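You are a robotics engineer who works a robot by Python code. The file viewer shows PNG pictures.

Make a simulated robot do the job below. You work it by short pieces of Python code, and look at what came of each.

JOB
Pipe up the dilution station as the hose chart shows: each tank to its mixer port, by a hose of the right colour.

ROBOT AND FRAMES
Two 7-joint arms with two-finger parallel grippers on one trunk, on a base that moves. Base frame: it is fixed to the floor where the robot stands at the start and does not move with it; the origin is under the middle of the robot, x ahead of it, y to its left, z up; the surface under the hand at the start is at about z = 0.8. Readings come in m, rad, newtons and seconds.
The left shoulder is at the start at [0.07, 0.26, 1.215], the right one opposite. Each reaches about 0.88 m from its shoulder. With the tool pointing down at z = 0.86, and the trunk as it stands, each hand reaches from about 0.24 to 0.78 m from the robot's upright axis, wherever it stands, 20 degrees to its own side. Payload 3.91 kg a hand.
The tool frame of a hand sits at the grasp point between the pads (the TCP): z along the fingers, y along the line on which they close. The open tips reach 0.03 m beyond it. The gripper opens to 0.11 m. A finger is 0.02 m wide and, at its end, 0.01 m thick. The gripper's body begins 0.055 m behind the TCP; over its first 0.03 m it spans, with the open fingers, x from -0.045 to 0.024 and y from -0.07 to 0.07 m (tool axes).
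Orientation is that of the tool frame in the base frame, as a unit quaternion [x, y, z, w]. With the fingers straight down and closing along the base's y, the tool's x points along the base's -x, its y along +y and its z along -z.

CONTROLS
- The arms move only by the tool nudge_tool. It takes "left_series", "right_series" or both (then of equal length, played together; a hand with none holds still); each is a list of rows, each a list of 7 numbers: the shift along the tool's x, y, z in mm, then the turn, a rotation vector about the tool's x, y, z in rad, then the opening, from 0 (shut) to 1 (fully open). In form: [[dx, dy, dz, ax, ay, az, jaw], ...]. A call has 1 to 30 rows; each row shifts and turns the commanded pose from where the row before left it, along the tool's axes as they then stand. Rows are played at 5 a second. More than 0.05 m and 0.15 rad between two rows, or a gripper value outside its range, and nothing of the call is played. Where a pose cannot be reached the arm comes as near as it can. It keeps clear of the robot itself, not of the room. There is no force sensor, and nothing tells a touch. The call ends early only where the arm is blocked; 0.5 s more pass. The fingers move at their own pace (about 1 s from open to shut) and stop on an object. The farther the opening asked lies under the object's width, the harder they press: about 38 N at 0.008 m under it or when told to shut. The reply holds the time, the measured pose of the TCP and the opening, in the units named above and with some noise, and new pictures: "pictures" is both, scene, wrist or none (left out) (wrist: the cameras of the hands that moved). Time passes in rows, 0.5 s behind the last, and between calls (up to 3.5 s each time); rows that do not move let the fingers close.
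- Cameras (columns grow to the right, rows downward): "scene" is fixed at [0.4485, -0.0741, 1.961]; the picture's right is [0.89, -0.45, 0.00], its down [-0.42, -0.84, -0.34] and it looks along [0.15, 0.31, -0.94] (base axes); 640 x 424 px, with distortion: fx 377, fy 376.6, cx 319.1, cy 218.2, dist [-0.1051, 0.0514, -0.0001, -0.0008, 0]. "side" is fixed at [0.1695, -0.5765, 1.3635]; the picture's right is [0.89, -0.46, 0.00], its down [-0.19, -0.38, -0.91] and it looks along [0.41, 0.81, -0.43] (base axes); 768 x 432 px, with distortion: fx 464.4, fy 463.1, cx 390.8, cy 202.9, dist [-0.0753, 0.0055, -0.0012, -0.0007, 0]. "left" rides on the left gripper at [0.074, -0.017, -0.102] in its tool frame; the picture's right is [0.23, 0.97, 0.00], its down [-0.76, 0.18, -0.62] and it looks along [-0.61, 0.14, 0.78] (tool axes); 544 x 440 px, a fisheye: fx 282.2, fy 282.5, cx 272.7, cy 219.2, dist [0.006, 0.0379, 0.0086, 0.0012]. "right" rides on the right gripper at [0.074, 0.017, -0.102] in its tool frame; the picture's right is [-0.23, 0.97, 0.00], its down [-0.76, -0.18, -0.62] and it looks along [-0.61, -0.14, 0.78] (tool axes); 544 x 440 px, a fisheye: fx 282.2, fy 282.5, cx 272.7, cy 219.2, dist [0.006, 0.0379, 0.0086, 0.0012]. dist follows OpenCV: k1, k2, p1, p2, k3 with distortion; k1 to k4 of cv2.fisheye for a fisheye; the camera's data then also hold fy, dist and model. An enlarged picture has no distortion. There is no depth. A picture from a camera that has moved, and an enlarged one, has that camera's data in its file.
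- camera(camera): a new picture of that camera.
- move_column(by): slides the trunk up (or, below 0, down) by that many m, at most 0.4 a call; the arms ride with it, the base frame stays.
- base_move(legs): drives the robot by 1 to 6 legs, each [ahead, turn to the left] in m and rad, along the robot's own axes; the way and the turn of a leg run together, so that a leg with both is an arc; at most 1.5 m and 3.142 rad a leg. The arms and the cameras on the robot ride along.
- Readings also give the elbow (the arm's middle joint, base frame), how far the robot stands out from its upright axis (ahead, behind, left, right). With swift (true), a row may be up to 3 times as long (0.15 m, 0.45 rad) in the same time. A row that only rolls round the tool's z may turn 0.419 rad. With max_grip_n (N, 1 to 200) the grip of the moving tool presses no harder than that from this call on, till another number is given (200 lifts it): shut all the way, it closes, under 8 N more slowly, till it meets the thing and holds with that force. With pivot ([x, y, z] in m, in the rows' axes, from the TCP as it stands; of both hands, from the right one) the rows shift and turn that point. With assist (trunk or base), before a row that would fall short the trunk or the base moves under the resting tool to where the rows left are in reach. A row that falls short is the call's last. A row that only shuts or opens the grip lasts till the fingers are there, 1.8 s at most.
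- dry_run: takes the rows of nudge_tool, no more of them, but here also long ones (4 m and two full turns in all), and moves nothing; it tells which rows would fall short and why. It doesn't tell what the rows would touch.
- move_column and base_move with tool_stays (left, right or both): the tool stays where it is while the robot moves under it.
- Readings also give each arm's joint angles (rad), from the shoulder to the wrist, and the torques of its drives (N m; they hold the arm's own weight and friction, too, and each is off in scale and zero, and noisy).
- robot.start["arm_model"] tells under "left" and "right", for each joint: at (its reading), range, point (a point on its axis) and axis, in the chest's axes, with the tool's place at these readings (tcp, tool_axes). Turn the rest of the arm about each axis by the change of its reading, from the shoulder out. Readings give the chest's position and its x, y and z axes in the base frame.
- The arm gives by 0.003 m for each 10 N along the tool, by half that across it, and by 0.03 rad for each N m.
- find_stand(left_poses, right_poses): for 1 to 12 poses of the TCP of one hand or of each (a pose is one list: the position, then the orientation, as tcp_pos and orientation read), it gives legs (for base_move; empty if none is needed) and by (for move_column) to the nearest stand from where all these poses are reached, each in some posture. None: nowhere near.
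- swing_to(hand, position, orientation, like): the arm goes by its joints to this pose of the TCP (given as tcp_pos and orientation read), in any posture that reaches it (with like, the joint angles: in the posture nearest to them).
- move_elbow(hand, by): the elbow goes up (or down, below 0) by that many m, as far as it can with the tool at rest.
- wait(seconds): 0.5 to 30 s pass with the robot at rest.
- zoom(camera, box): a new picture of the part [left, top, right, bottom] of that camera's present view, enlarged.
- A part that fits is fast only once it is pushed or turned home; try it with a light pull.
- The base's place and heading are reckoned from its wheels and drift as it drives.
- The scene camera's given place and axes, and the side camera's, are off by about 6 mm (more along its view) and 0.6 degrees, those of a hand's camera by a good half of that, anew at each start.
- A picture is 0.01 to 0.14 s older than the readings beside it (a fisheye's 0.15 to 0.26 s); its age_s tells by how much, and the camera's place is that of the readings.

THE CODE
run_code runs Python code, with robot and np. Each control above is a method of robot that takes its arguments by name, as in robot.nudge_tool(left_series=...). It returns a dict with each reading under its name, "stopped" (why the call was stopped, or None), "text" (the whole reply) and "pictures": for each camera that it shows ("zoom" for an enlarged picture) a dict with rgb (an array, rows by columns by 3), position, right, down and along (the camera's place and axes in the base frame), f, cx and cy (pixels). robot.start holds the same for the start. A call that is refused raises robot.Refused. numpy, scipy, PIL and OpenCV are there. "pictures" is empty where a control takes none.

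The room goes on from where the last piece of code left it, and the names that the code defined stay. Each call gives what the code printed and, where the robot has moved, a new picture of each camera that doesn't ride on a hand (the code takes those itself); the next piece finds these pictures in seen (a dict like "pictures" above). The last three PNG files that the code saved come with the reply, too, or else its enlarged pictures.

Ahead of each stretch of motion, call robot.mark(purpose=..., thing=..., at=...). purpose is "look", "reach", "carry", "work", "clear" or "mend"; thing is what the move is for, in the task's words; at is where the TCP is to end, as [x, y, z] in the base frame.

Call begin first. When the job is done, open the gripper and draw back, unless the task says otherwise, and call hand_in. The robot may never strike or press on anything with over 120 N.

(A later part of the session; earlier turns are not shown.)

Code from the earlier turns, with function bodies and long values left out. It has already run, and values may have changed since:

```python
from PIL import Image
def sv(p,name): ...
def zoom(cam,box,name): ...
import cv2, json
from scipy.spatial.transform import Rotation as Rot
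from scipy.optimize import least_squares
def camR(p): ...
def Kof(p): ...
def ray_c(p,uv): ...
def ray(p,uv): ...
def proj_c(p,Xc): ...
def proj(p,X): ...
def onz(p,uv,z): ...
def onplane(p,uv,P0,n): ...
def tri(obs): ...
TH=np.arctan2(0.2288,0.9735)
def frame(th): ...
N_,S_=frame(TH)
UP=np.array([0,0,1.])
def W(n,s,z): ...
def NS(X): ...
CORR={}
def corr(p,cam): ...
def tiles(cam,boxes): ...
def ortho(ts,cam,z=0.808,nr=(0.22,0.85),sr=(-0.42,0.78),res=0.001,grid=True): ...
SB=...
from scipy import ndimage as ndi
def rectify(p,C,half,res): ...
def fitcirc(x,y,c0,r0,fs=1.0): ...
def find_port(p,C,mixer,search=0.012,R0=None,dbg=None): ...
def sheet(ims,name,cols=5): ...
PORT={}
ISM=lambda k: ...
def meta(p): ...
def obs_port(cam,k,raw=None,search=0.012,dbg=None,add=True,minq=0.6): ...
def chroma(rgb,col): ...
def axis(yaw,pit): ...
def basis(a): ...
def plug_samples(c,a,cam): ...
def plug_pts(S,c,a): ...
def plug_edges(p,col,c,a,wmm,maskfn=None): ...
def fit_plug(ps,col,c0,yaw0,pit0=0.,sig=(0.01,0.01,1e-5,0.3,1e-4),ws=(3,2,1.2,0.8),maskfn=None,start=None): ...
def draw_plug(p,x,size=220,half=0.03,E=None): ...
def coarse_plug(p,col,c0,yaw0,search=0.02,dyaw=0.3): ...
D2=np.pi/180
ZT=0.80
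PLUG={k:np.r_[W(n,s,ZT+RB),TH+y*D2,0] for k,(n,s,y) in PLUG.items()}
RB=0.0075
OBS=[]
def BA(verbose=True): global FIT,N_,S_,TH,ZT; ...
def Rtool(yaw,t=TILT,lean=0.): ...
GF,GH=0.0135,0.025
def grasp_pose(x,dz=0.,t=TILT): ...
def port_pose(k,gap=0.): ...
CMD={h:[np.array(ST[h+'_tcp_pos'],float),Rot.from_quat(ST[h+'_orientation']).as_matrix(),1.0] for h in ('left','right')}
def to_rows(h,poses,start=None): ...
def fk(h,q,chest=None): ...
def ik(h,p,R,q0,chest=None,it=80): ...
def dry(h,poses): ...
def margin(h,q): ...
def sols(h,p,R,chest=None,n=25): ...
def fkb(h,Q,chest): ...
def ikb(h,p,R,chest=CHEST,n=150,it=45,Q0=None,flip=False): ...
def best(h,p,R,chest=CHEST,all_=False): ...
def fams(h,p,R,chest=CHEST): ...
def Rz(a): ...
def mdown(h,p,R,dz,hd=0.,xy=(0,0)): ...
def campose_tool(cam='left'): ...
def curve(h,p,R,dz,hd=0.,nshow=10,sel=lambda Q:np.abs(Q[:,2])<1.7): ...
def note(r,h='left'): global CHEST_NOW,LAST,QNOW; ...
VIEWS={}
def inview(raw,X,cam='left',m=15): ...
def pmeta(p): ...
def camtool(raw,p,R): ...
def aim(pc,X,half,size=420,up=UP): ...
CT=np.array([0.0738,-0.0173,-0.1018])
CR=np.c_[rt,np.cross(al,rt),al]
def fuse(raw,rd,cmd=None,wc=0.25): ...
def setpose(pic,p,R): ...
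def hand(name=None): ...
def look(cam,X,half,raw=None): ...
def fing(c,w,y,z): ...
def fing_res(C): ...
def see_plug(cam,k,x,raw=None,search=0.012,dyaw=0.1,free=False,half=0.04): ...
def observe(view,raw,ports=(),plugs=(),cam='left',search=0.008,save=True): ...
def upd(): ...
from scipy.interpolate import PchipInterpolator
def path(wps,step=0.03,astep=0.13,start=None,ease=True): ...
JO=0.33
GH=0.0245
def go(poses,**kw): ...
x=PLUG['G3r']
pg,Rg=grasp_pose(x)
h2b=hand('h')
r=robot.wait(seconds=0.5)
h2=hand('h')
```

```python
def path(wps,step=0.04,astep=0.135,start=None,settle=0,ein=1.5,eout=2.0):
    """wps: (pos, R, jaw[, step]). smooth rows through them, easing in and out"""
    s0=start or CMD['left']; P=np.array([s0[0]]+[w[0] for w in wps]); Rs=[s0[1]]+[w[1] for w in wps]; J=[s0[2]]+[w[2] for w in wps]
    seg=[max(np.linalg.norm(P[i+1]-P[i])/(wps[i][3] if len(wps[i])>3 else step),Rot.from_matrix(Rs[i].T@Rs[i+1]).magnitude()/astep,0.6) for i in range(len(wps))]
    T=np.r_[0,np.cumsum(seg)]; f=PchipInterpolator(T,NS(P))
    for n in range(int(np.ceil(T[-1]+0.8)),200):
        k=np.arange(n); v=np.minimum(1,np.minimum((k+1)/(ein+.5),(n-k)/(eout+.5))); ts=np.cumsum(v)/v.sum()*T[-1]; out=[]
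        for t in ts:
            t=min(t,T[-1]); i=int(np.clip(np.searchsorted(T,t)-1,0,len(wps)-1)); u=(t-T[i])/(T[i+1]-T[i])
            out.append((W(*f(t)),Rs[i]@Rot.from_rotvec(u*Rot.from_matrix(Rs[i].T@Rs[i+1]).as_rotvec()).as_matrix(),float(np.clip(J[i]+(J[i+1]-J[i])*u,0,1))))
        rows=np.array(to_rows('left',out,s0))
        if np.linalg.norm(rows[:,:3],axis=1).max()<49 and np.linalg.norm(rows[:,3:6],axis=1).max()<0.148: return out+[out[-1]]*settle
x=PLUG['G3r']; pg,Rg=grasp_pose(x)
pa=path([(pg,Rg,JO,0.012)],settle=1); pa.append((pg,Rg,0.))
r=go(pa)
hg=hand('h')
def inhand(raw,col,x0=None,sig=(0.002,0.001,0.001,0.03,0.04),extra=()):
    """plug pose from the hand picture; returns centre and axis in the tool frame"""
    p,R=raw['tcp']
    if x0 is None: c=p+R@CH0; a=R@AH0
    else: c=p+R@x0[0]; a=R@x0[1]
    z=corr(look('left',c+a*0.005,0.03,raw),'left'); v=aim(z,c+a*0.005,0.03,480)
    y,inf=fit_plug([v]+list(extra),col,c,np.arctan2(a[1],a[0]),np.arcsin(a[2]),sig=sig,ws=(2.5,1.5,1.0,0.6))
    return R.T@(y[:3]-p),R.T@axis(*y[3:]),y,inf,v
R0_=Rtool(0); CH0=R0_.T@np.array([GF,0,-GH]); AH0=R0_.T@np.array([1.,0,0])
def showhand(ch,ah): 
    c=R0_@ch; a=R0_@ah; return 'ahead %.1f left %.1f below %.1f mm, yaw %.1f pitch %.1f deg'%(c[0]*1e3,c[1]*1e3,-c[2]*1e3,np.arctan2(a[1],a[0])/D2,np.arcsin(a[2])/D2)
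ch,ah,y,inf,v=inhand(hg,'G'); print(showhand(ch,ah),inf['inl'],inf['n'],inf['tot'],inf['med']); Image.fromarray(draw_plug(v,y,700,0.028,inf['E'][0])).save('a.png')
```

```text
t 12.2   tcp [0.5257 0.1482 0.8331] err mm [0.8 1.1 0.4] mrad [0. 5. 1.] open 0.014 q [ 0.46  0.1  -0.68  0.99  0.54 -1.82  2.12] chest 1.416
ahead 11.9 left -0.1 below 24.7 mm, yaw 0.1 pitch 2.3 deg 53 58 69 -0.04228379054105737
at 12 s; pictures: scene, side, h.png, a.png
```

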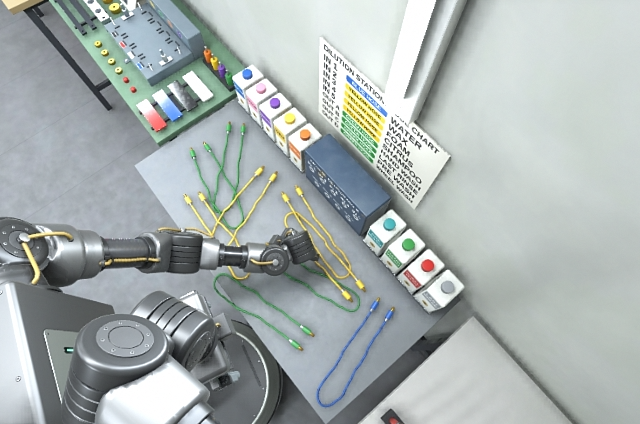

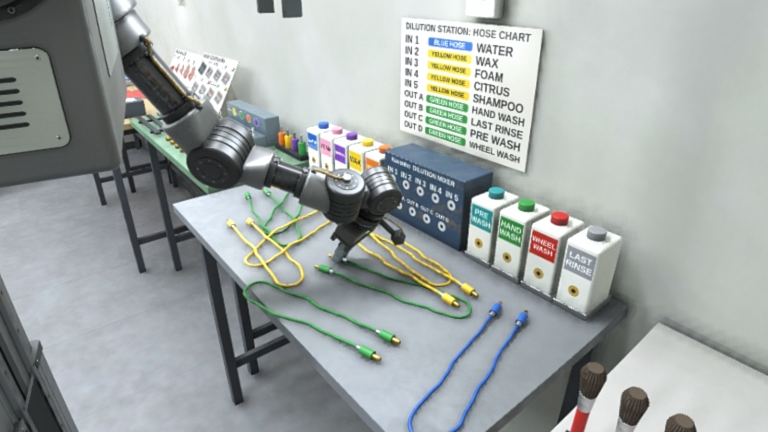

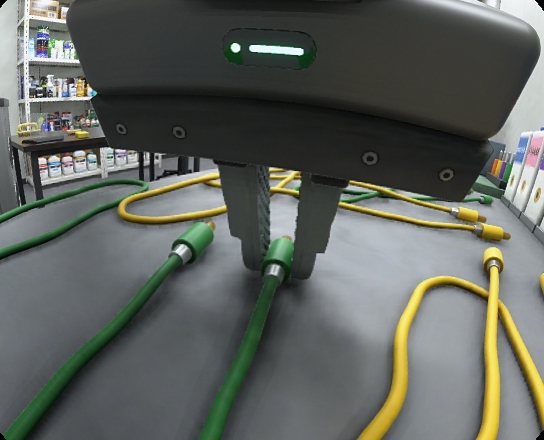

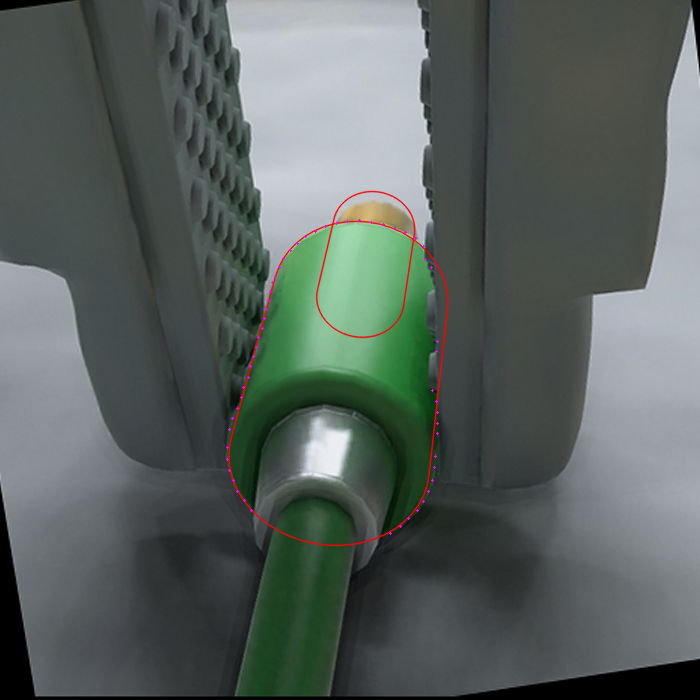

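```python
DIM=np.array([0.0075,0.025,0.0007,0.00375,0.0145,0.0015])  # body R, L, fillet, pin R, L, fillet
def plug_samples(c,a,cam):
    Rb,Lb,fb,Rp,Lp,fp=DIM; b,u=basis(a); w=cam-c; wt=w@a; d=np.hypot(w@b,w@u); ph0=np.arctan2(w@u,w@b); S=[]
    def hidden(t,r,ph):   # pin point hidden by the body?
        if wt>Lb/2: return False
        P=np.array([r*np.cos(ph-ph0),r*np.sin(ph-ph0)]); k=(t-Lb/2)/(t-wt); return np.linalg.norm(P+k*(np.array([d,0])-P))<Rb+0.0002
    for part,r,t0,t1,n in ((0,Rb-fb,-Lb/2+.001,Lb/2-.001,16),(1,Rp-fp,Lb/2+.001,Lb/2+Lp-.002,10)):
        dp=np.arccos(r/d)
        for sg in (1,-1):
            for t in np.linspace(t0,t1,n):
                if part==1 and hidden(t,Rp,ph0+sg*dp): continue
                S.append((t,0,ph0+sg*dp,0,part))
    for sg in (1,-1):
        for ph in np.linspace(0,2*np.pi,48,endpoint=False):
            cap=sg*(wt-sg*Lb/2)>0; side=d*np.cos(ph-ph0)>Rb-fb
            if cap!=side and abs(np.sin(ph-ph0))*Rb>(0.0052 if cap else -1): S.append((0,sg,ph,sg if side else 2,0))
    for ph in np.linspace(0,2*np.pi,36,endpoint=False):
        cap=wt-Lb/2-Lp>0; side=d*np.cos(ph-ph0)>Rp-fp
        if cap!=side and not hidden(Lb/2+Lp-0.6*fp,Rp-0.2*fp,ph): S.append((0,1,ph,1 if side else 2,1))
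    return S
def plug_pts(S,c,a,dim=None):
    Rb,Lb,fb,Rp,Lp,fp=DIM if dim is None else dim; b,u=basis(a); A=np.array(S,float); pin=A[:,4]>0
    U=np.cos(A[:,2])[:,None]*b+np.sin(A[:,2])[:,None]*u; t=A[:,0]+A[:,1]*np.where(pin,Lb/2+Lp-fp,Lb/2-fb)
    return c+t[:,None]*a+np.where(pin,Rp-fp,Rb-fb)[:,None]*U,U,np.where(pin,fp,fb)
def plug_edges(p,col,c,a,wmm,maskfn=None):
    cam=np.array(p['position']); S=plug_samples(c,a,cam); P,U,rho=plug_pts(S,c,a); uv=proj(p,P)
    kind=np.array([s[3] for s in S]); T=np.where((kind==0)[:,None],a,np.cross(a,U)); Ov=np.where(((kind==0)|(kind==2))[:,None],U,kind[:,None]*a)
    t2=proj(p,P+1e-4*T)-uv; t2/=np.linalg.norm(t2,axis=1)[:,None]+1e-12; n2=np.c_[-t2[:,1],t2[:,0]]
    n2*=np.sign(((proj(p,P+1e-4*Ov)-uv)*n2).sum(1))[:,None]
    ppm=p['f']/np.linalg.norm(P-cam,axis=1)/1000; uv=uv+n2*(rho*1000*ppm)[:,None]; pm=ppm.mean(); w=max(wmm*pm,2.5)+2; t=np.arange(-w,w+.01,0.25)
    X=uv[:,:1]+n2[:,:1]*t; Y=uv[:,1:]+n2[:,1:]*t; isb=np.array([s[4]==0 for s in S])
    for cc in (col,'P'):
        if ('ch',cc) not in p: p['ch',cc]=cv2.GaussianBlur(chroma(p['rgb'],cc),(0,0),0.8)
    pr=np.where(isb[:,None],ndi.map_coordinates(p['ch',col],[Y,X],order=1,mode='nearest'),ndi.map_coordinates(p['ch','P'],[Y,X],order=1,mode='nearest'))
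    gr=-ndi.gaussian_filter1d(pr,4,axis=1,order=1,mode='nearest'); bi=gr.argmax(1); st=gr.max(1); ii=np.arange(len(S))
    out=pr[ii,np.minimum(bi+int(max(10,4*0.5*pm)),len(t)-1)]; ins=pr[ii,np.maximum(bi-10,0)]
    ok=(st>0.6)&(bi>0)&(bi<len(t)-1)&(out<0.6*ins)
    if maskfn is not None: ok&=maskfn(p,S,P,U)
    return [s for s,k in zip(S,ok) if k],np.c_[X[ii,bi],Y[ii,bi]][ok],n2[ok],ppm[ok],len(S)
def plug_res(p,E,y,dim=None):
    S,m,n2,ppm,_=E
    if not len(S): return np.zeros(0)
    P,U,rho=plug_pts(S,y[:3],axis(*y[3:5]),dim); return ((proj(p,P)-m)*n2).sum(1)*np.linalg.norm(P-p['position'],axis=1)/p['f']*1000+rho*1000
def rob(r,fs): r=r/fs; return np.sign(r)*np.sqrt(np.log1p(r*r))*fs
def fit_plug(ps,col,c0,yaw0,pit0=0.,sig=(0.01,0.01,1e-5,0.3,1e-4),ws=(3,2,1.2,0.8),maskfn=None,start=None):
    x0=np.r_[c0,yaw0,pit0]; x=x0.copy() if start is None else np.array(start); sig=np.array(sig); Hm=Rz(-yaw0)
    for w in ws:
        E=[plug_edges(p,col,x[:3],axis(*x[3:]),w,maskfn) for p in ps]
        res=lambda y:np.concatenate([plug_res(p,e,y) for p,e in zip(ps,E)])
        x=least_squares(lambda y:np.r_[rob(res(y),0.2*w)/0.25,np.r_[Hm@(y-x0)[:3],(y-x0)[3:]]/sig],x,x_scale=[1e-3]*3+[0.05]*2).x
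    r=res(x); return x,dict(n=len(r),tot=sum(e[4] for e in E),inl=int((np.abs(r)<0.3).sum()),med=float(np.median(r)) if len(r) else 9,E=E)
def draw_plug(p,x,size=220,half=0.03,E=None):
    im=p['rgb'].copy(); c,a=x[:3],axis(*x[3:]); b,u=basis(a); ph=np.linspace(0,2*np.pi,50)[:,None]; U=np.cos(ph)*b+np.sin(ph)*u
    uv0=proj(p,c+a*0.004)[0]; h=half*p['f']/np.linalg.norm(c-p['position']); k=size/2/h; Rb,Lb,fb,Rp,Lp,fp=DIM
    M=np.array([[k,0,size/2-k*uv0[0]],[0,k,size/2-k*uv0[1]]]); im=cv2.warpAffine(im,M,(size,size),flags=cv2.INTER_CUBIC)
    tf=lambda P:((proj(p,P)-uv0)*k+size/2); an=np.linspace(0,np.pi/2,5)
    for prof in ([(sg*(Lb/2-fb+fb*np.sin(q)),Rb-fb+fb*np.cos(q)) for sg in(1,-1) for q in an],[(Lb/2,Rp)]+[(Lb/2+Lp-fp+fp*np.sin(q),Rp-fp+fp*np.cos(q)) for q in an]):
        H=cv2.convexHull((np.vstack([tf(c+a*t+r*U) for t,r in prof])*16).astype(np.int32)); cv2.polylines(im,[H],True,(255,0,0),1,cv2.LINE_AA,4)
    if E is not None:
        for q in (E[1]-uv0)*k+size/2: cv2.circle(im,(int(round(q[0])),int(round(q[1]))),1,(255,0,255),-1)
    return im
def fingermask(p,S,P,U):
    # drop the samples that the pads hide, in the hand picture
    if not p.get('hand'): return np.ones(len(S),bool)
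    pt,R=p['hand']; Pt=(P+U*DIM[2]-pt)@R; return ~((Pt[:,1]<-0.0052)&(Pt[:,0]<0.009))
data=[]
for cam,k,raw in [('left','G3f',hg),('left','Y2r',hg),('left','Y2l',hg),('left','Y3f',hg),('side','G4r',None),('side','G4f',None),('side','Y4r',None),('scene','G4r',None),('scene','Bl',None),('side','Bl',None),('scene','Y4r',None)]:
    y,inf,v,_,_=see_plug(cam,k,PLUG[k],raw,0.006,0.0,half=0.03); data.append((v,k[0],y,None))
p,R=hg['tcp']; c=p+R@CH0; v=aim(corr(look('left',c,0.03,hg),'left'),c,0.03,480); v['hand']=hg['tcp']
y,inf=fit_plug([v],'G',c,PLUG['G3r'][3],0,sig=(.003,.001,.0003,.03,1e-4),maskfn=fingermask); data.append((v,'G',y,fingermask))
for it in range(2):
    E=[plug_edges(v,col,y[:3],axis(*y[3:]),0.9,m) for v,col,y,m in data]; Y0=np.array([d[2][:4] for d in data])
    def f(q):
        Y=q[6:].reshape(-1,4); return np.concatenate([rob(plug_res(d[0],e,np.r_[y,0],q[:6]),0.15)/0.2 for d,e,y in zip(data,E,Y)]+[(Y[:,2]-ZT-RB)/0.0003])
    s=least_squares(f,np.r_[DIM,Y0.ravel()],x_scale=1e-3); DIM=s.x[:6].copy(); data=[(d[0],d[1],np.r_[y,0],d[3]) for d,y in zip(data,s.x[6:].reshape(-1,4))]
    print(DIM*1e3,np.sqrt(np.diag(np.linalg.inv(s.jac.T@s.jac)))[:6]*1e3)
sheet([draw_plug(d[0],d[2],330,0.026,e) for d,e in zip(data,E)],'a.png',4)
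def inhand(raw,col,x0=None,sig=(0.002,0.0005,0.001,0.03,0.04),extra=()):
    p,R=raw['tcp']; x0=x0 or (CH0,AH0); c=p+R@x0[0]; a=R@x0[1]
    v=aim(corr(look('left',c+a*0.005,0.03,raw),'left'),c+a*0.005,0.03,480); v['hand']=raw['tcp']
    y,inf=fit_plug([v]+list(extra),col,c,np.arctan2(a[1],a[0]),np.arcsin(a[2]),sig=sig,ws=(2.5,1.5,1.0,0.6),maskfn=fingermask)
    return R.T@(y[:3]-p),R.T@axis(*y[3:]),y,inf,v
ch,ah,y,inf,v=inhand(hg,'G'); print(showhand(ch,ah),inf['inl'],inf['n'],inf['tot'],inf['med'])
y=data[-1][2]; print('flat:',showhand(R.T@(y[:3]-p),R.T@axis(*y[3:])))
```

```text
[ 7.8028 25.4724  0.3717  3.7372 15.1737  2.8219] [0.0119 0.0684 0.0871 0.018  0.0617 0.134 ]
[ 7.8082 25.469   0.1359  3.7351 15.2217  2.6233] [0.0119 0.0682 0.0832 0.0182 0.0601 0.1314]
ahead 13.0 left -0.2 below 25.3 mm, yaw 0.1 pitch 0.3 deg 63 64 84 0.010533869089825051
flat: ahead 13.0 left -0.2 below 25.3 mm, yaw 0.0 pitch 0.3 deg
at 12 s; pictures: a.png
```

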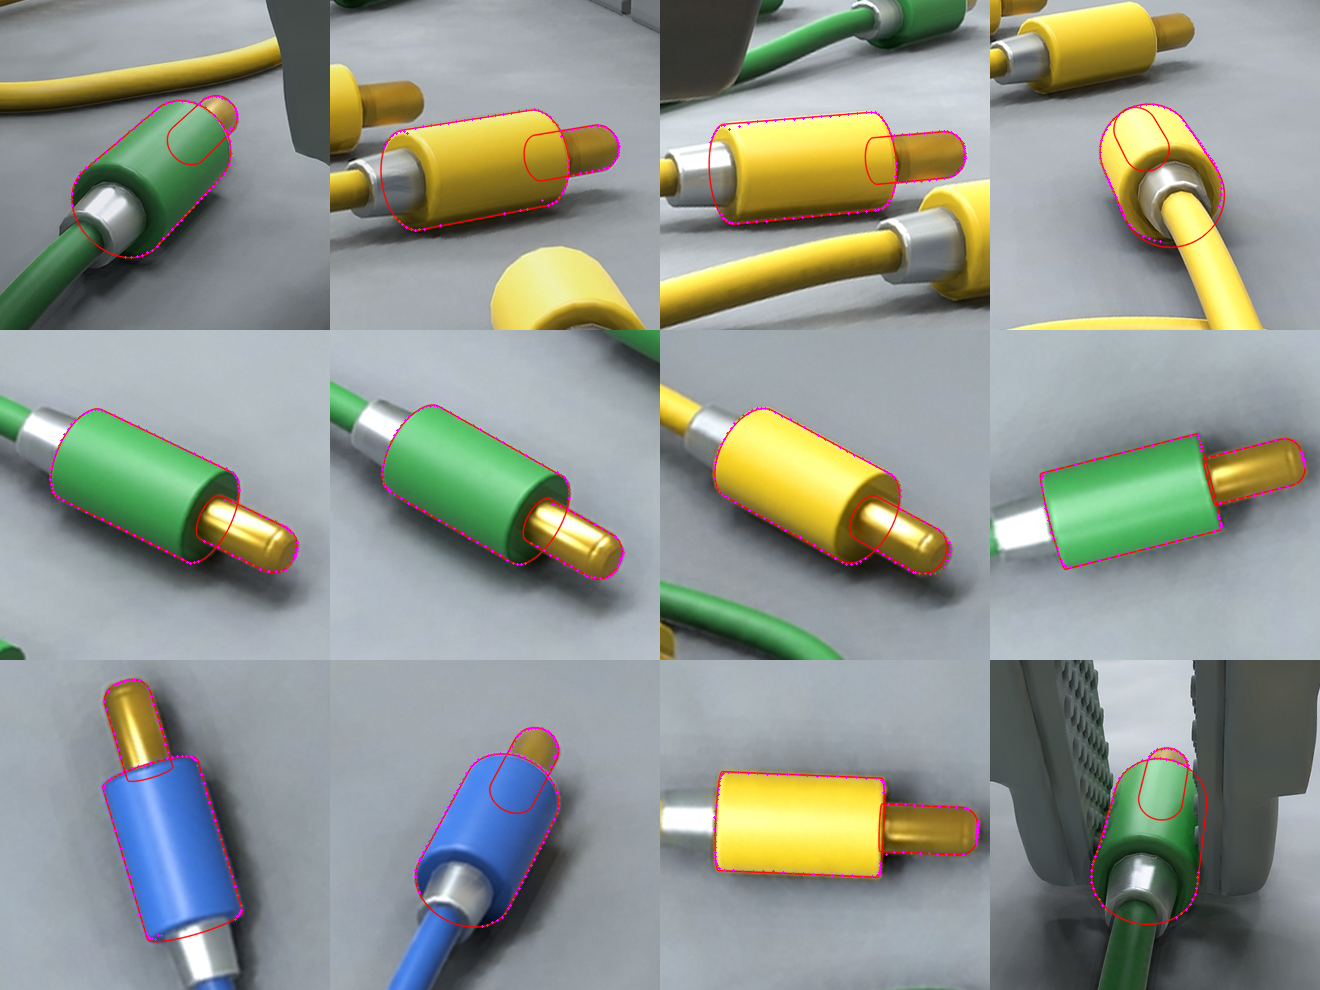

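```python
LB,LP=0.0255,0.015
HELD=(ch,ah)
def hold_pose(c,held=None,a=None,R0=None):
    ch,ah=held or HELD; R0=Rtool(TH) if R0 is None else R0; a=N_ if a is None else a; b=R0@ah; w=np.cross(b,a); s=np.linalg.norm(w)
    R=Rot.from_rotvec(w/max(s,1e-9)*np.arctan2(s,b@a)).as_matrix()@R0; return c-R@ch,R
def pre_pose(k,tipgap=0.018,held=None): return hold_pose(PORT[k]-N_*(tipgap+LP+LB/2),held)
def column(by,**kw):
    r=robot.move_column(by=by,**kw)
    if not kw.get('tool_stays'): CMD['left'][0]=CMD['left'][0]+UP*by
    note(r); return r
pg,Rg=CMD['left'][:2]; p1,R1=pre_pose('PRE')
pb=path([(pg+UP*0.028,Rtool(x[3]-8*D2,27*D2),0),(pg+UP*0.07+N_*0.03-S_*0.03,Rtool(TH+55*D2),0),(p1+UP*0.1-N_*0.05+S_*0.03,Rtool(TH+12*D2),0),(p1+UP*0.1,R1,0)])
t=dry('left',pb)['text']; print(len(pb),t)
if 'every row' in t:
    robot.mark(purpose='carry',thing='green hose plug to the PRE WASH tank',at=p1.tolist())
    go(pb); column(-0.1)
    h3=hand('h'); print(NS(h3['tcp'][0]-CMD['left'][0])*1e3)
    ch,ah,y,inf,v=inhand(h3,'G',HELD); print(showhand(ch,ah),inf['inl'],inf['n'],inf['tot'],inf['med']); Image.fromarray(draw_plug(v,y,600,0.03,inf['E'][0])).save('a.png')
    sv(look('side',PORT['PRE']-N_*0.02,0.06),'b.png')
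```

```text
16 every row is in reach
t 16.0   tcp [ 0.6988 -0.0388  0.9766] err mm [-1.   0.3  1.6] mrad [-2.  0. -1.] open 0.014 q [ 0.7   0.03 -0.63  1.1  -0.18 -1.3   0.98] chest 1.416
t 17.8   tcp [ 0.6986 -0.0377  0.876 ] err mm [-1.2  1.4  1. ] mrad [-5.  0. -2.] open 0.014 q [ 0.71  0.04 -0.64  1.1  -0.22 -1.3   1.03] chest 1.315
[-0.7311  0.6194  0.8997]
ahead 12.9 left -0.0 below 25.3 mm, yaw 0.7 pitch 0.3 deg 43 49 84 0.005138918859451197
at 18 s; pictures: scene, side, h.png, a.png, b.png
```

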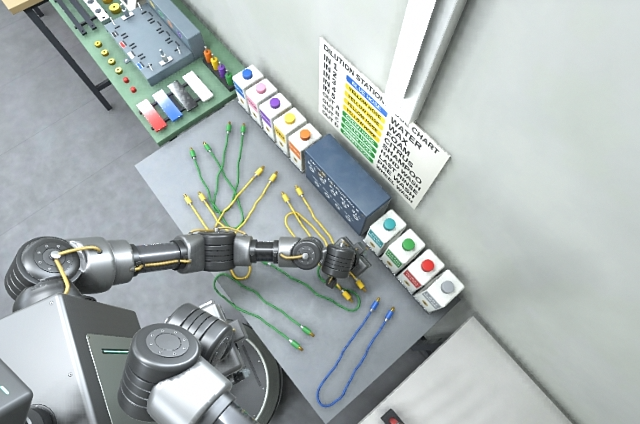

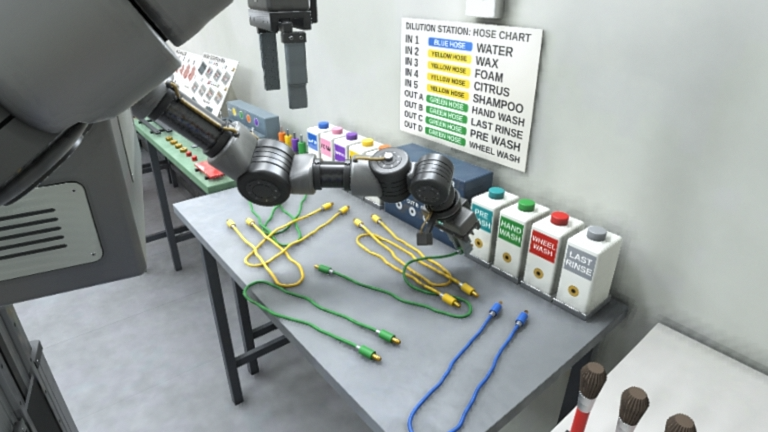

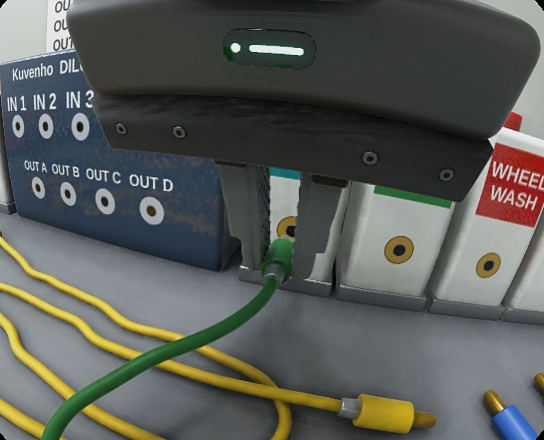

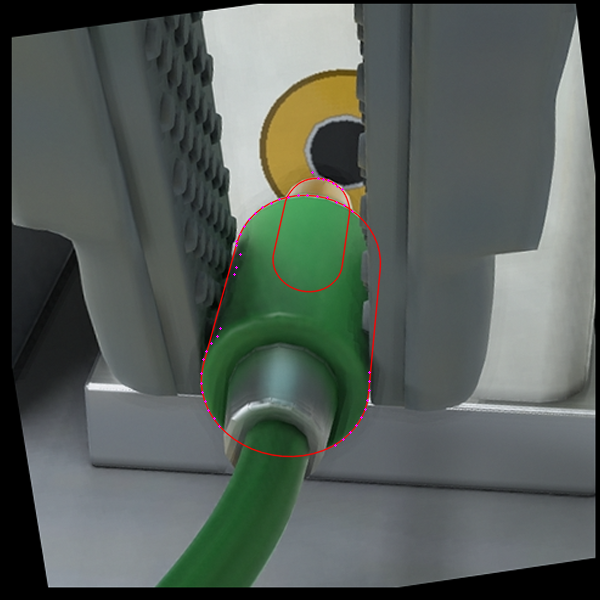

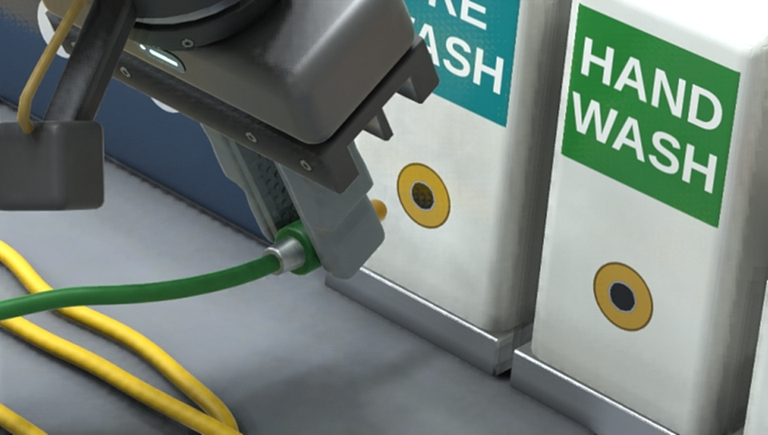

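```python
observe('h3',h3,PORT,[]); BA(); upd()
def localize(view):
    """true TCP pose from the port sightings of this view"""
    m=VIEWS[view][0]; p,R=m['tcp']; ob=[o for o in OBS if o['view']==view and o['k'] in PORT]
    rv,dp=CORR['left']; Rc=CR@Rot.from_rotvec(rv).as_matrix(); ct=CT+CR@dp
    D=np.array([ray_c(o['p'],o['uv'])[0] for o in ob]); X=np.array([PORT[o['k']] for o in ob])
    def f(v):
        Rn=R@Rot.from_rotvec(v[:3]).as_matrix(); Xc=((X-p-v[3:])@Rn-ct)@Rc; e=np.cross(Xc,D); d=np.linalg.norm(Xc,axis=1)
        return np.r_[rob((e/np.hypot(0.00008,d*0.0003)[:,None]).ravel(),2.),v[:3]/0.001,v[3:]/0.0006]
    if not len(ob): return p,R
    s=least_squares(f,np.zeros(6),x_scale=1e-3); print('localize n',len(ob),'d mm',np.round(NS(s.x[3:])*1e3,2),'mrad',np.round(s.x[:3]*1e3,1),'cost %.1f'%(2*s.cost))
    return p+s.x[3:],R@Rot.from_rotvec(s.x[:3]).as_matrix()
pt,Rt=localize('h3')
def tip_err(k,pt,Rt,held=None):
    ch,ah=held or HELD; a=Rt@ah; tip=pt+Rt@ch+a*(LB/2+LP); e=NS(tip-PORT[k]); an=NS(a)
    print('tip to port: n %.1f s %.2f z %.2f mm; yaw %.2f pitch %.2f deg'%(*(e*1e3),an[1]/D2,an[2]/D2)); return e
tip_err('PRE',pt,Rt); tip_err('PRE',pt,Rt,(ch,ah))
ys=np.r_[pt+Rt@HELD[0],np.arctan2(*(Rt@HELD[1])[1::-1]),np.arcsin((Rt@HELD[1])[2])]
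vs=aim(corr(look('side',ys[:3],0.05),'side'),ys[:3]+N_*0.01,0.05,480); Image.fromarray(draw_plug(vs,ys,700,0.045)).save('a.png')
```

```text
IN1 [-0.4 -0.6] 12.09 | IN2 [-0.6 -0.8] 12.07 | IN3 [-0.5 -0.8] 12.04 | A [-0.4 -0.7] 12.07 | B [-0.5 -0.7] 12.08 | C [-0.5 -0.8] 12.1 | D [-0.5 -0.8] 12.06 | HAND [-0.3 -1.1] 10.94 | WHEEL [-0.1 -1.2] 10.9 | 
scene rot mrad [-0.  10.8  0.5] pos mm [ 1.3  4.8 -8. ] +- [1.1 1.2 0.9 1.5 1.3 1.3] rms mm 0.08
side rot mrad [ 0.3  3.1 -4.8] pos mm [-2.4 -0.9  2.2] +- [0.6 0.9 0.6 1.  0.7 1.2] rms mm 0.08
left rot mrad [-3.1 -1.4  2.9] pos mm [ 4.8 -1.9 -5.5] +- [0.8 0.8 0.5 0.1 0.3 0.4] rms mm 0.07
right rot mrad [-4.4  1.5  1.7] pos mm [ 0.5 -0.5 -6.5] +- [1.7 1.4 1.1 0.8 1.1 0.8] rms mm 0.08
ZT 0.8002 +-0.0004 TH 12.565 +-0.049 cost 62.8 nobs 137
IN1 [0.7586 0.2564 0.9095]; IN5 [0.7586 0.0483 0.9095]; A [0.7586 0.2303 0.8443]; D [0.7586 0.0743 0.8443]; CITRUS [0.7587 0.3435 0.8492]; WATER [0.7587 0.6558 0.8492]; PRE [ 0.7587 -0.0397  0.8492]; LAST [ 0.7587 -0.2736  0.8492]; 
+- [0.3603 0.3386 0.4104]
localize n 9 d mm [0.04 0.03 0.61] mrad [ 0.9 -0.1 -0.3] cost 2.4
tip to port: n -19.0 s 1.20 z 2.00 mm; yaw 0.15 pitch 0.03 deg
tip to port: n -19.0 s 1.70 z 1.97 mm; yaw 0.83 pitch 0.05 deg
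at 18 s; pictures: obs.png, a.png
```

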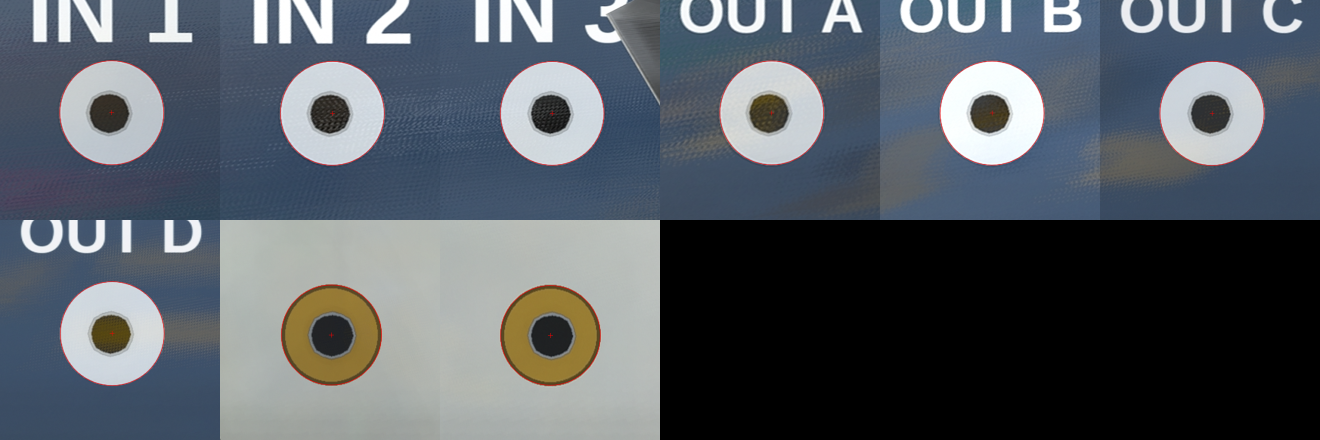

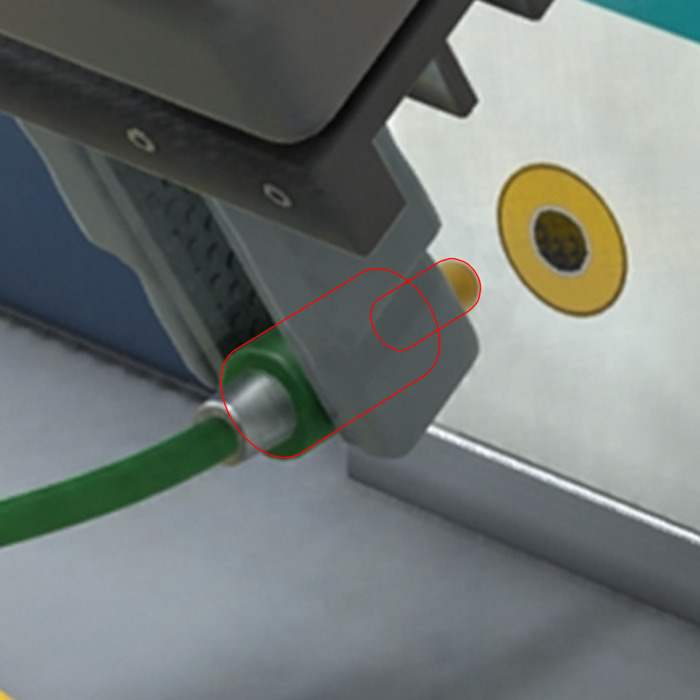

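```python
def aligned(k,pt,Rt,depth,cmd0,held=None):
    """commanded pose that puts the pin tip `depth` into the port"""
    p,R=hold_pose(PORT[k]+N_*(depth-LP-LB/2),held,R0=Rt)
    return p+(cmd0[0]-pt),R@Rt.T@cmd0[1]
cmd0=[CMD['left'][0].copy(),CMD['left'][1].copy()]
A=lambda d:aligned('PRE',pt,Rt,d,cmd0)
robot.mark(purpose='work',thing='press the green hose plug into the PRE WASH tank',at=A(LP)[0].tolist())
tq0=np.array(LAST['left_joint torques'])
r=go([(*A(d*1e-3),0.) for d in (-15,-10,-6,-3,0,3,6,8,8)])
print(tq0,np.array(r['left_joint torques']))
def check(k,col,view):
    h=hand('h'); observe(view,h,[q for q in PORT if q not in USED and q!=k],[],save=False); p,R=localize(view)
    print('true-cmd',np.round(NS(p-CMD['left'][0])*1e3,1))
    ch,ah,y,inf,v=inhand(h,col,HELD,sig=(0.002,0.0003,0.001,0.01,0.04)); print(showhand(ch,ah),inf['inl'],inf['n'],inf['tot'])
    tip_err(k,p,R); tip_err(k,p,R,(ch,ah))
    a=draw_plug(v,y,500,0.03); ys=np.r_[p+R@ch,y[3:]]
    vs=aim(corr(look('side',ys[:3],0.05),'side'),ys[:3],0.05,480); sheet([a,draw_plug(vs,ys,500,0.045)],'a.png',2)
    return h,p,R,(ch,ah)
USED=[]
_=check('PRE','G','i1')
```

```text
t 19.9   tcp [ 0.7255 -0.04    0.8754] err mm [-1.3  0.2  2.4] mrad [-6. -1. -4.] open 0.014 q [ 0.78  0.01 -0.63  0.95 -0.22 -1.22  1.  ] chest 1.315
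[18.88 -3.92  2.38  6.57  0.86  0.38  0.25] [20.09 -3.04  2.68  5.59  0.87  0.54  0.18]
IN2 [-1.2  0.1] 12.03 | IN3 [-0.9  0.2] 12.0 | A [-1.3  0.4] 12.03 | B [-1.1  0.4] 12.03 | C [-0.9  0.6] 12.07 | D [-0.7  0.7] 12.03 | HAND [0.3 0.9] 10.91 | WHEEL [0.7 1.1] 10.88 | 
localize n 8 d mm [-0.79  0.02 -0.41] mrad [-1.1  0.1  1. ] cost 5.2
true-cmd [-3.   0.   1.8]
ahead 12.8 left -0.1 below 25.2 mm, yaw 0.4 pitch 0.4 deg 37 40 84
tip to port: n 5.7 s -0.47 z 0.32 mm; yaw 0.15 pitch -0.01 deg
tip to port: n 5.5 s -0.20 z 0.50 mm; yaw 0.46 pitch 0.17 deg
at 20 s; pictures: scene, side, h.png, a.png
```

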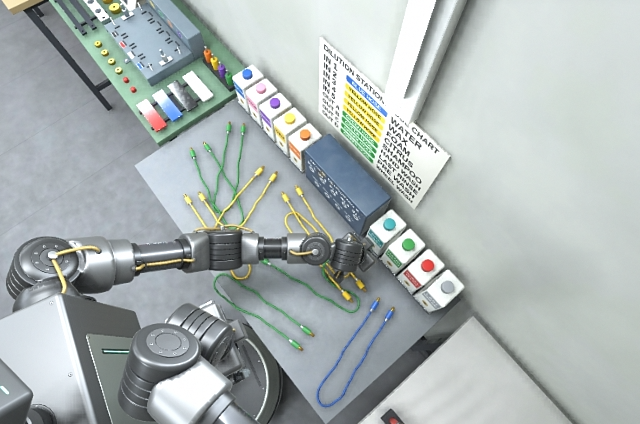

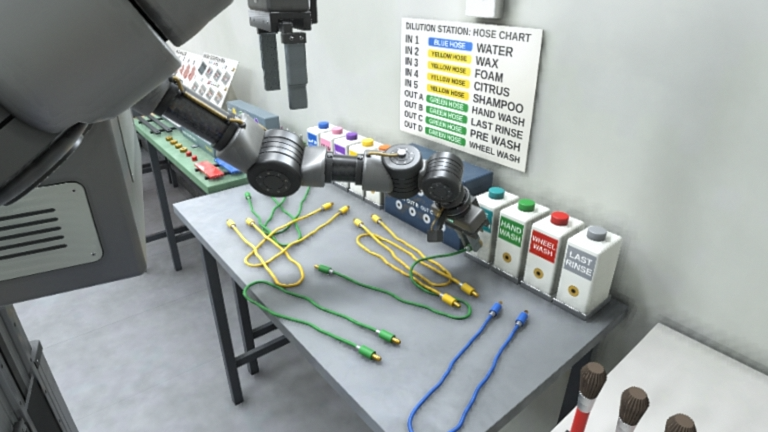

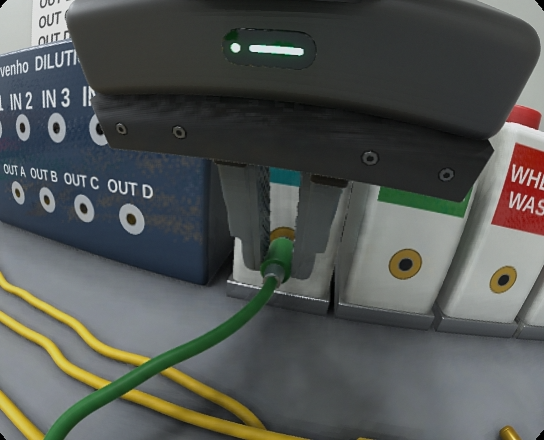

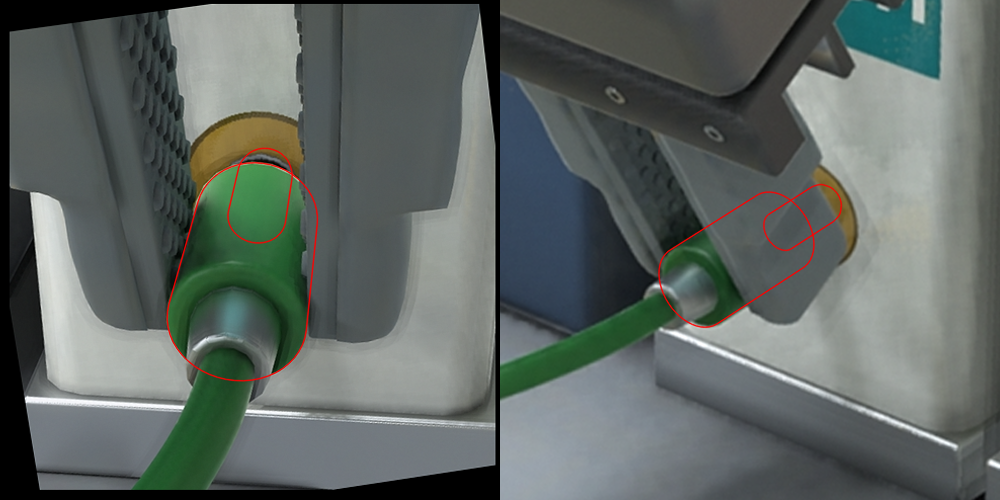

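```python
r=go([(*A(d*1e-3),0.) for d in (11,14,16.5,18.5,19.5,19.5,19.5)])
print(np.array(r['left_joint torques']))
_=check('PRE','G','i2')
```

```text
t 21.4   tcp [ 0.7334 -0.0394  0.8753] err mm [-4.9  0.8  2.3] mrad [-1.  4.  2.] open 0.014 q [ 0.8  -0.   -0.62  0.88 -0.22 -1.18  0.98] chest 1.314
[22.65 -2.97  2.75  5.63  1.42  1.74  0.19]
IN3 [-2.1 -0.1] 11.95 | B [-2.2  0.4] 11.99 | C [-1.7  0.4] 12.02 | D [-1.3  0.5] 11.99 | HAND [0.3 0.5] 10.88 | WHEEL [1.  0.5] 10.86 | 
localize n 6 d mm [-1.24  0.25  0.21] mrad [-0.3 -0.2  0.1] cost 5.2
true-cmd [-5.8  0.4  1.9]
ahead 13.1 left -0.1 below 25.1 mm, yaw 0.0 pitch 2.7 deg 39 56 86
tip to port: n 14.3 s -0.45 z 0.33 mm; yaw -0.32 pitch -0.12 deg
tip to port: n 14.5 s -0.39 z 1.69 mm; yaw -0.37 pitch 2.36 deg
at 21 s; pictures: scene, side, h.png, a.png
```

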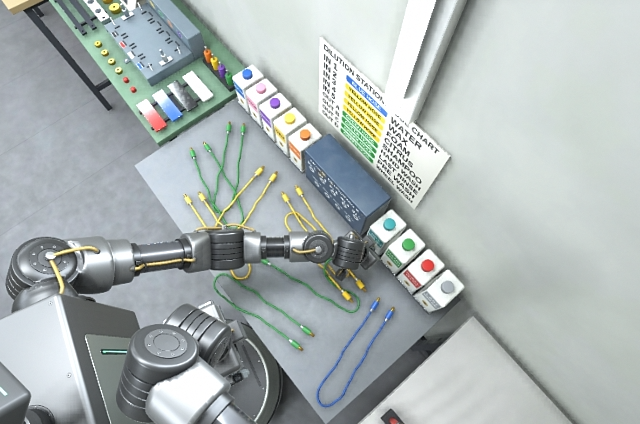

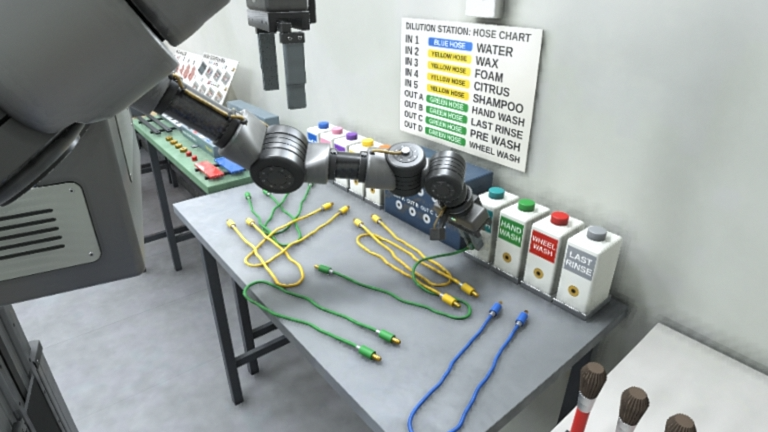

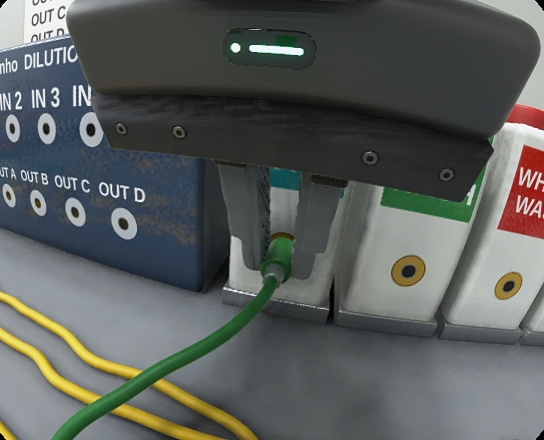

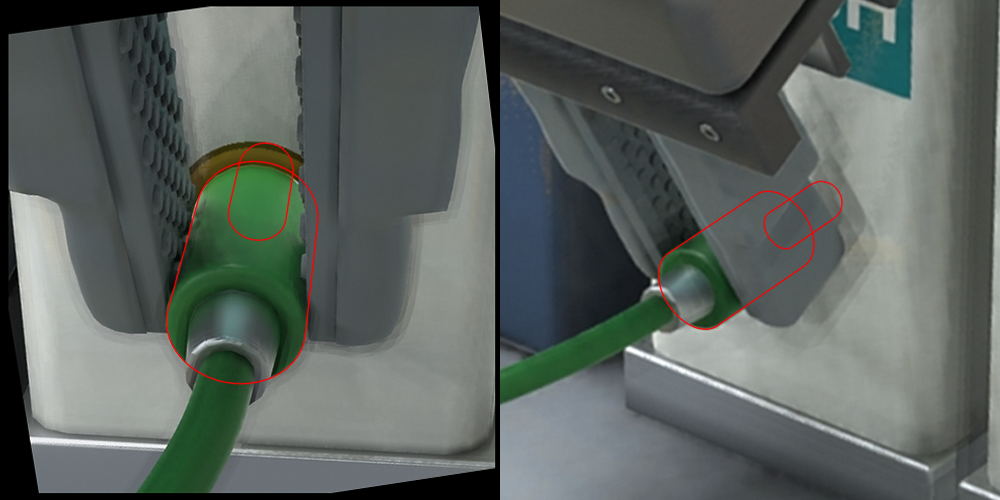

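```python
r=go([(*A(d*1e-3),0.) for d in (21,22,22,22)])
print(np.array(r['left_joint torques']))
_=check('PRE','G','i3')
robot.mark(purpose='work',thing='light pull on the green hose plug in the PRE WASH tank',at=A(0.012)[0].tolist())
r=go([(*A(d*1e-3),0.) for d in (18,14.5,12.5,12,12,12)])
print(np.array(r['left_joint torques']))
_=check('PRE','G','i4')
```

```text
t 22.3   tcp [ 0.7336 -0.0393  0.8755] err mm [-7.2  0.9  2.5] mrad [0. 8. 7.] open 0.014 q [ 0.81 -0.   -0.62  0.87 -0.22 -1.18  0.98] chest 1.315
[25.19 -1.09  3.26  7.63  2.1   2.65  0.24]
IN3 [-1.1  0.1] 11.97 | IN4 [-0.8  0.1] 12.01 | B [-1.2  0.4] 12.01 | C [-0.8  0.4] 12.05 | D [-0.5  0.4] 12.03 | HAND [0.3 0.3] 10.93 | WHEEL [0.6 0.3] 10.92 | 
localize n 7 d mm [-0.67 -0.03  0.01] mrad [-0.1 -0.3 -0.5] cost 2.4
true-cmd [-8.2  0.5  2.1]
ahead 13.1 left -0.1 below 25.1 mm, yaw -0.0 pitch 2.6 deg 39 56 86
tip to port: n 14.3 s -0.42 z 0.32 mm; yaw -0.39 pitch -0.40 deg
tip to port: n 14.5 s -0.39 z 1.57 mm; yaw -0.49 pitch 1.92 deg
t 23.6   tcp [ 0.733  -0.0392  0.8749] err mm [2.2 1.  1.9] mrad [  3. -10.   1.] open 0.014 q [ 0.79  0.01 -0.63  0.92 -0.21 -1.19  0.99] chest 1.315
[16.76 -5.    1.38  5.56  0.16 -0.61  0.24]
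IN3 [-0.8 -0.3] 12.0 | B [-0.9  0. ] 12.03 | C [-0.6  0.1] 12.07 | D [-0.5  0.1] 12.01 | HAND [0.6 0.1] 10.91 | WHEEL [1.1 0.2] 10.88 | 
localize n 6 d mm [-0.81 -0.21  0.31] mrad [0.1 0.  0.5] cost 2.9
true-cmd [1.3 0.6 1.5]
ahead 13.2 left -0.1 below 25.1 mm, yaw -0.2 pitch 3.0 deg 40 59 88
tip to port: n 14.3 s -0.42 z 0.43 mm; yaw -0.35 pitch 0.57 deg
tip to port: n 14.4 s -0.48 z 1.94 mm; yaw -0.57 pitch 3.34 deg
at 24 s; pictures: scene, side, h.png, a.png
```

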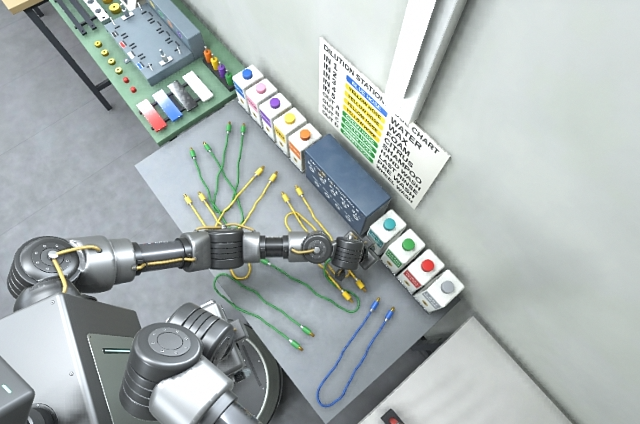

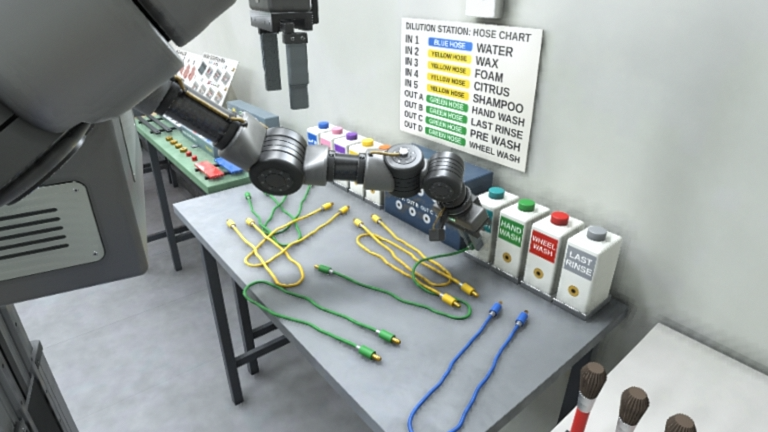

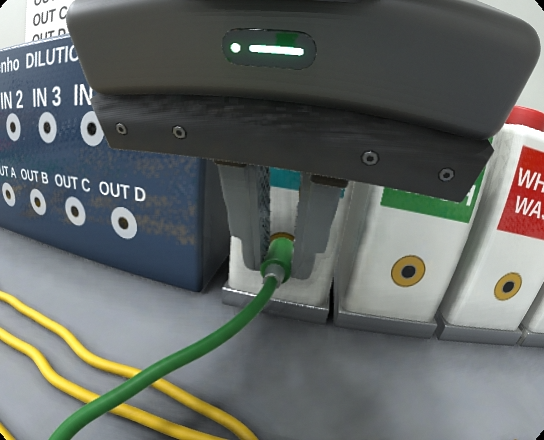

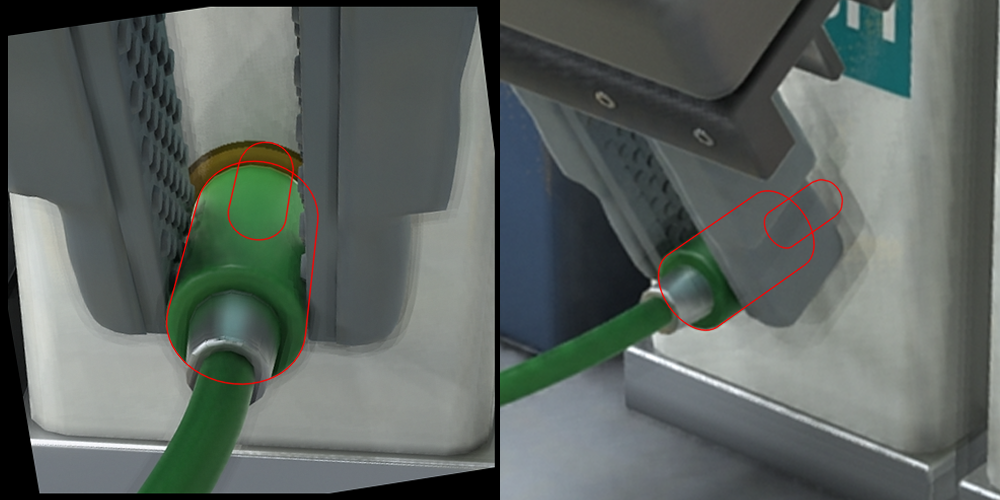

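```python
HOME=0.0143; USED.append('PRE')
OBS[:]=[o for o in OBS if o['view'] not in ('i1','i2','i3','i4')]
def release(A,up=0.035,back=0.03,thing='hose plug'):
    p,R=A(HOME); q=p+UP*up-N_*back
    robot.mark(purpose='clear',thing=thing,at=q.tolist())
    rows=[(p,R,0.),(p,R,JO)]
    return go(rows+path([(p+UP*0.018-N_*0.011,R,JO,0.015),(q,R,JO)],start=(p,R,JO)))
release(A,thing='green hose plug in the PRE WASH tank')
robot.mark(purpose='reach',thing='other plug of the green hose',at=grasp_pose(PLUG['G3f'])[0].tolist())
column(0.1)
def topmap(nr=(0.28,0.80),sr=(-0.36,0.73),res=0.001,name='o.png'):
    Image.fromarray(ortho(tiles('scene',SB),'scene',nr=nr,sr=sr,res=res)).save(name)
topmap()
def locate(k,cams=('scene','side'),guess=None,search=0.015,dyaw=0.3,raw=None,free=False):
    x=PLUG[k].copy() if guess is None else np.r_[W(guess[0],guess[1],ZT+RB),TH+guess[2]*D2,0]; vs=[]; ims=[]; y0=None
    for c in cams:
        try: y,inf,v,_,_=see_plug(c,k,x,raw if c=='left' else None,search,dyaw,half=0.035)
        except Exception as e: print(c,'fail',e); continue
        q=inf['inl']/inf['tot']; print(k,c,NS(y[:3]),'heading %.1f'%((y[3]-TH)/D2),'q %.2f'%q); ims.append(draw_plug(v,y,300,0.045))
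        if q>0.5: vs.append(v); y0=y if y0 is None else y0
    if vs:
        y,inf=fit_plug(vs,k[0],y0[:3],y0[3],0,sig=(0.01,0.01,0.003 if free else 0.0003,0.3,0.15 if free else 0.01),ws=(2,1.2,0.8)); PLUG[k]=y
        print(k,'joint',NS(y[:3]),'heading %.1f pitch %.1f'%((y[3]-TH)/D2,y[4]/D2),inf['inl'],inf['tot']); ims+=[draw_plug(v,y,300,0.045) for v in vs]
    sheet(ims,'a.png',4)
locate('G3f')
sv(look('side',PORT['PRE']-N_*0.02,0.05),'b.png')
```

```text
t 25.9   tcp [ 0.7023 -0.0396  0.9099] err mm [-0.8  0.6  1.9] mrad [6. 0. 3.] open 0.0361 q [ 0.72  0.03 -0.57  1.17 -0.26 -1.38  1.  ] chest 1.315
t 27.7   tcp [ 0.7032 -0.0407  1.0089] err mm [ 0.1 -0.5  0.9] mrad [3. 2. 1.] open 0.0361 q [ 0.72  0.03 -0.57  1.17 -0.28 -1.38  1.02] chest 1.416
G3f scene [0.472  0.1411 0.8077] heading 111.1 q 0.90
G3f side [0.4719 0.1409 0.8077] heading 111.0 q 0.96
G3f joint [0.472  0.1411 0.8075] heading 111.0 pitch -0.0 191 206
at 28 s; pictures: scene, side, o.png, a.png, b.png
```

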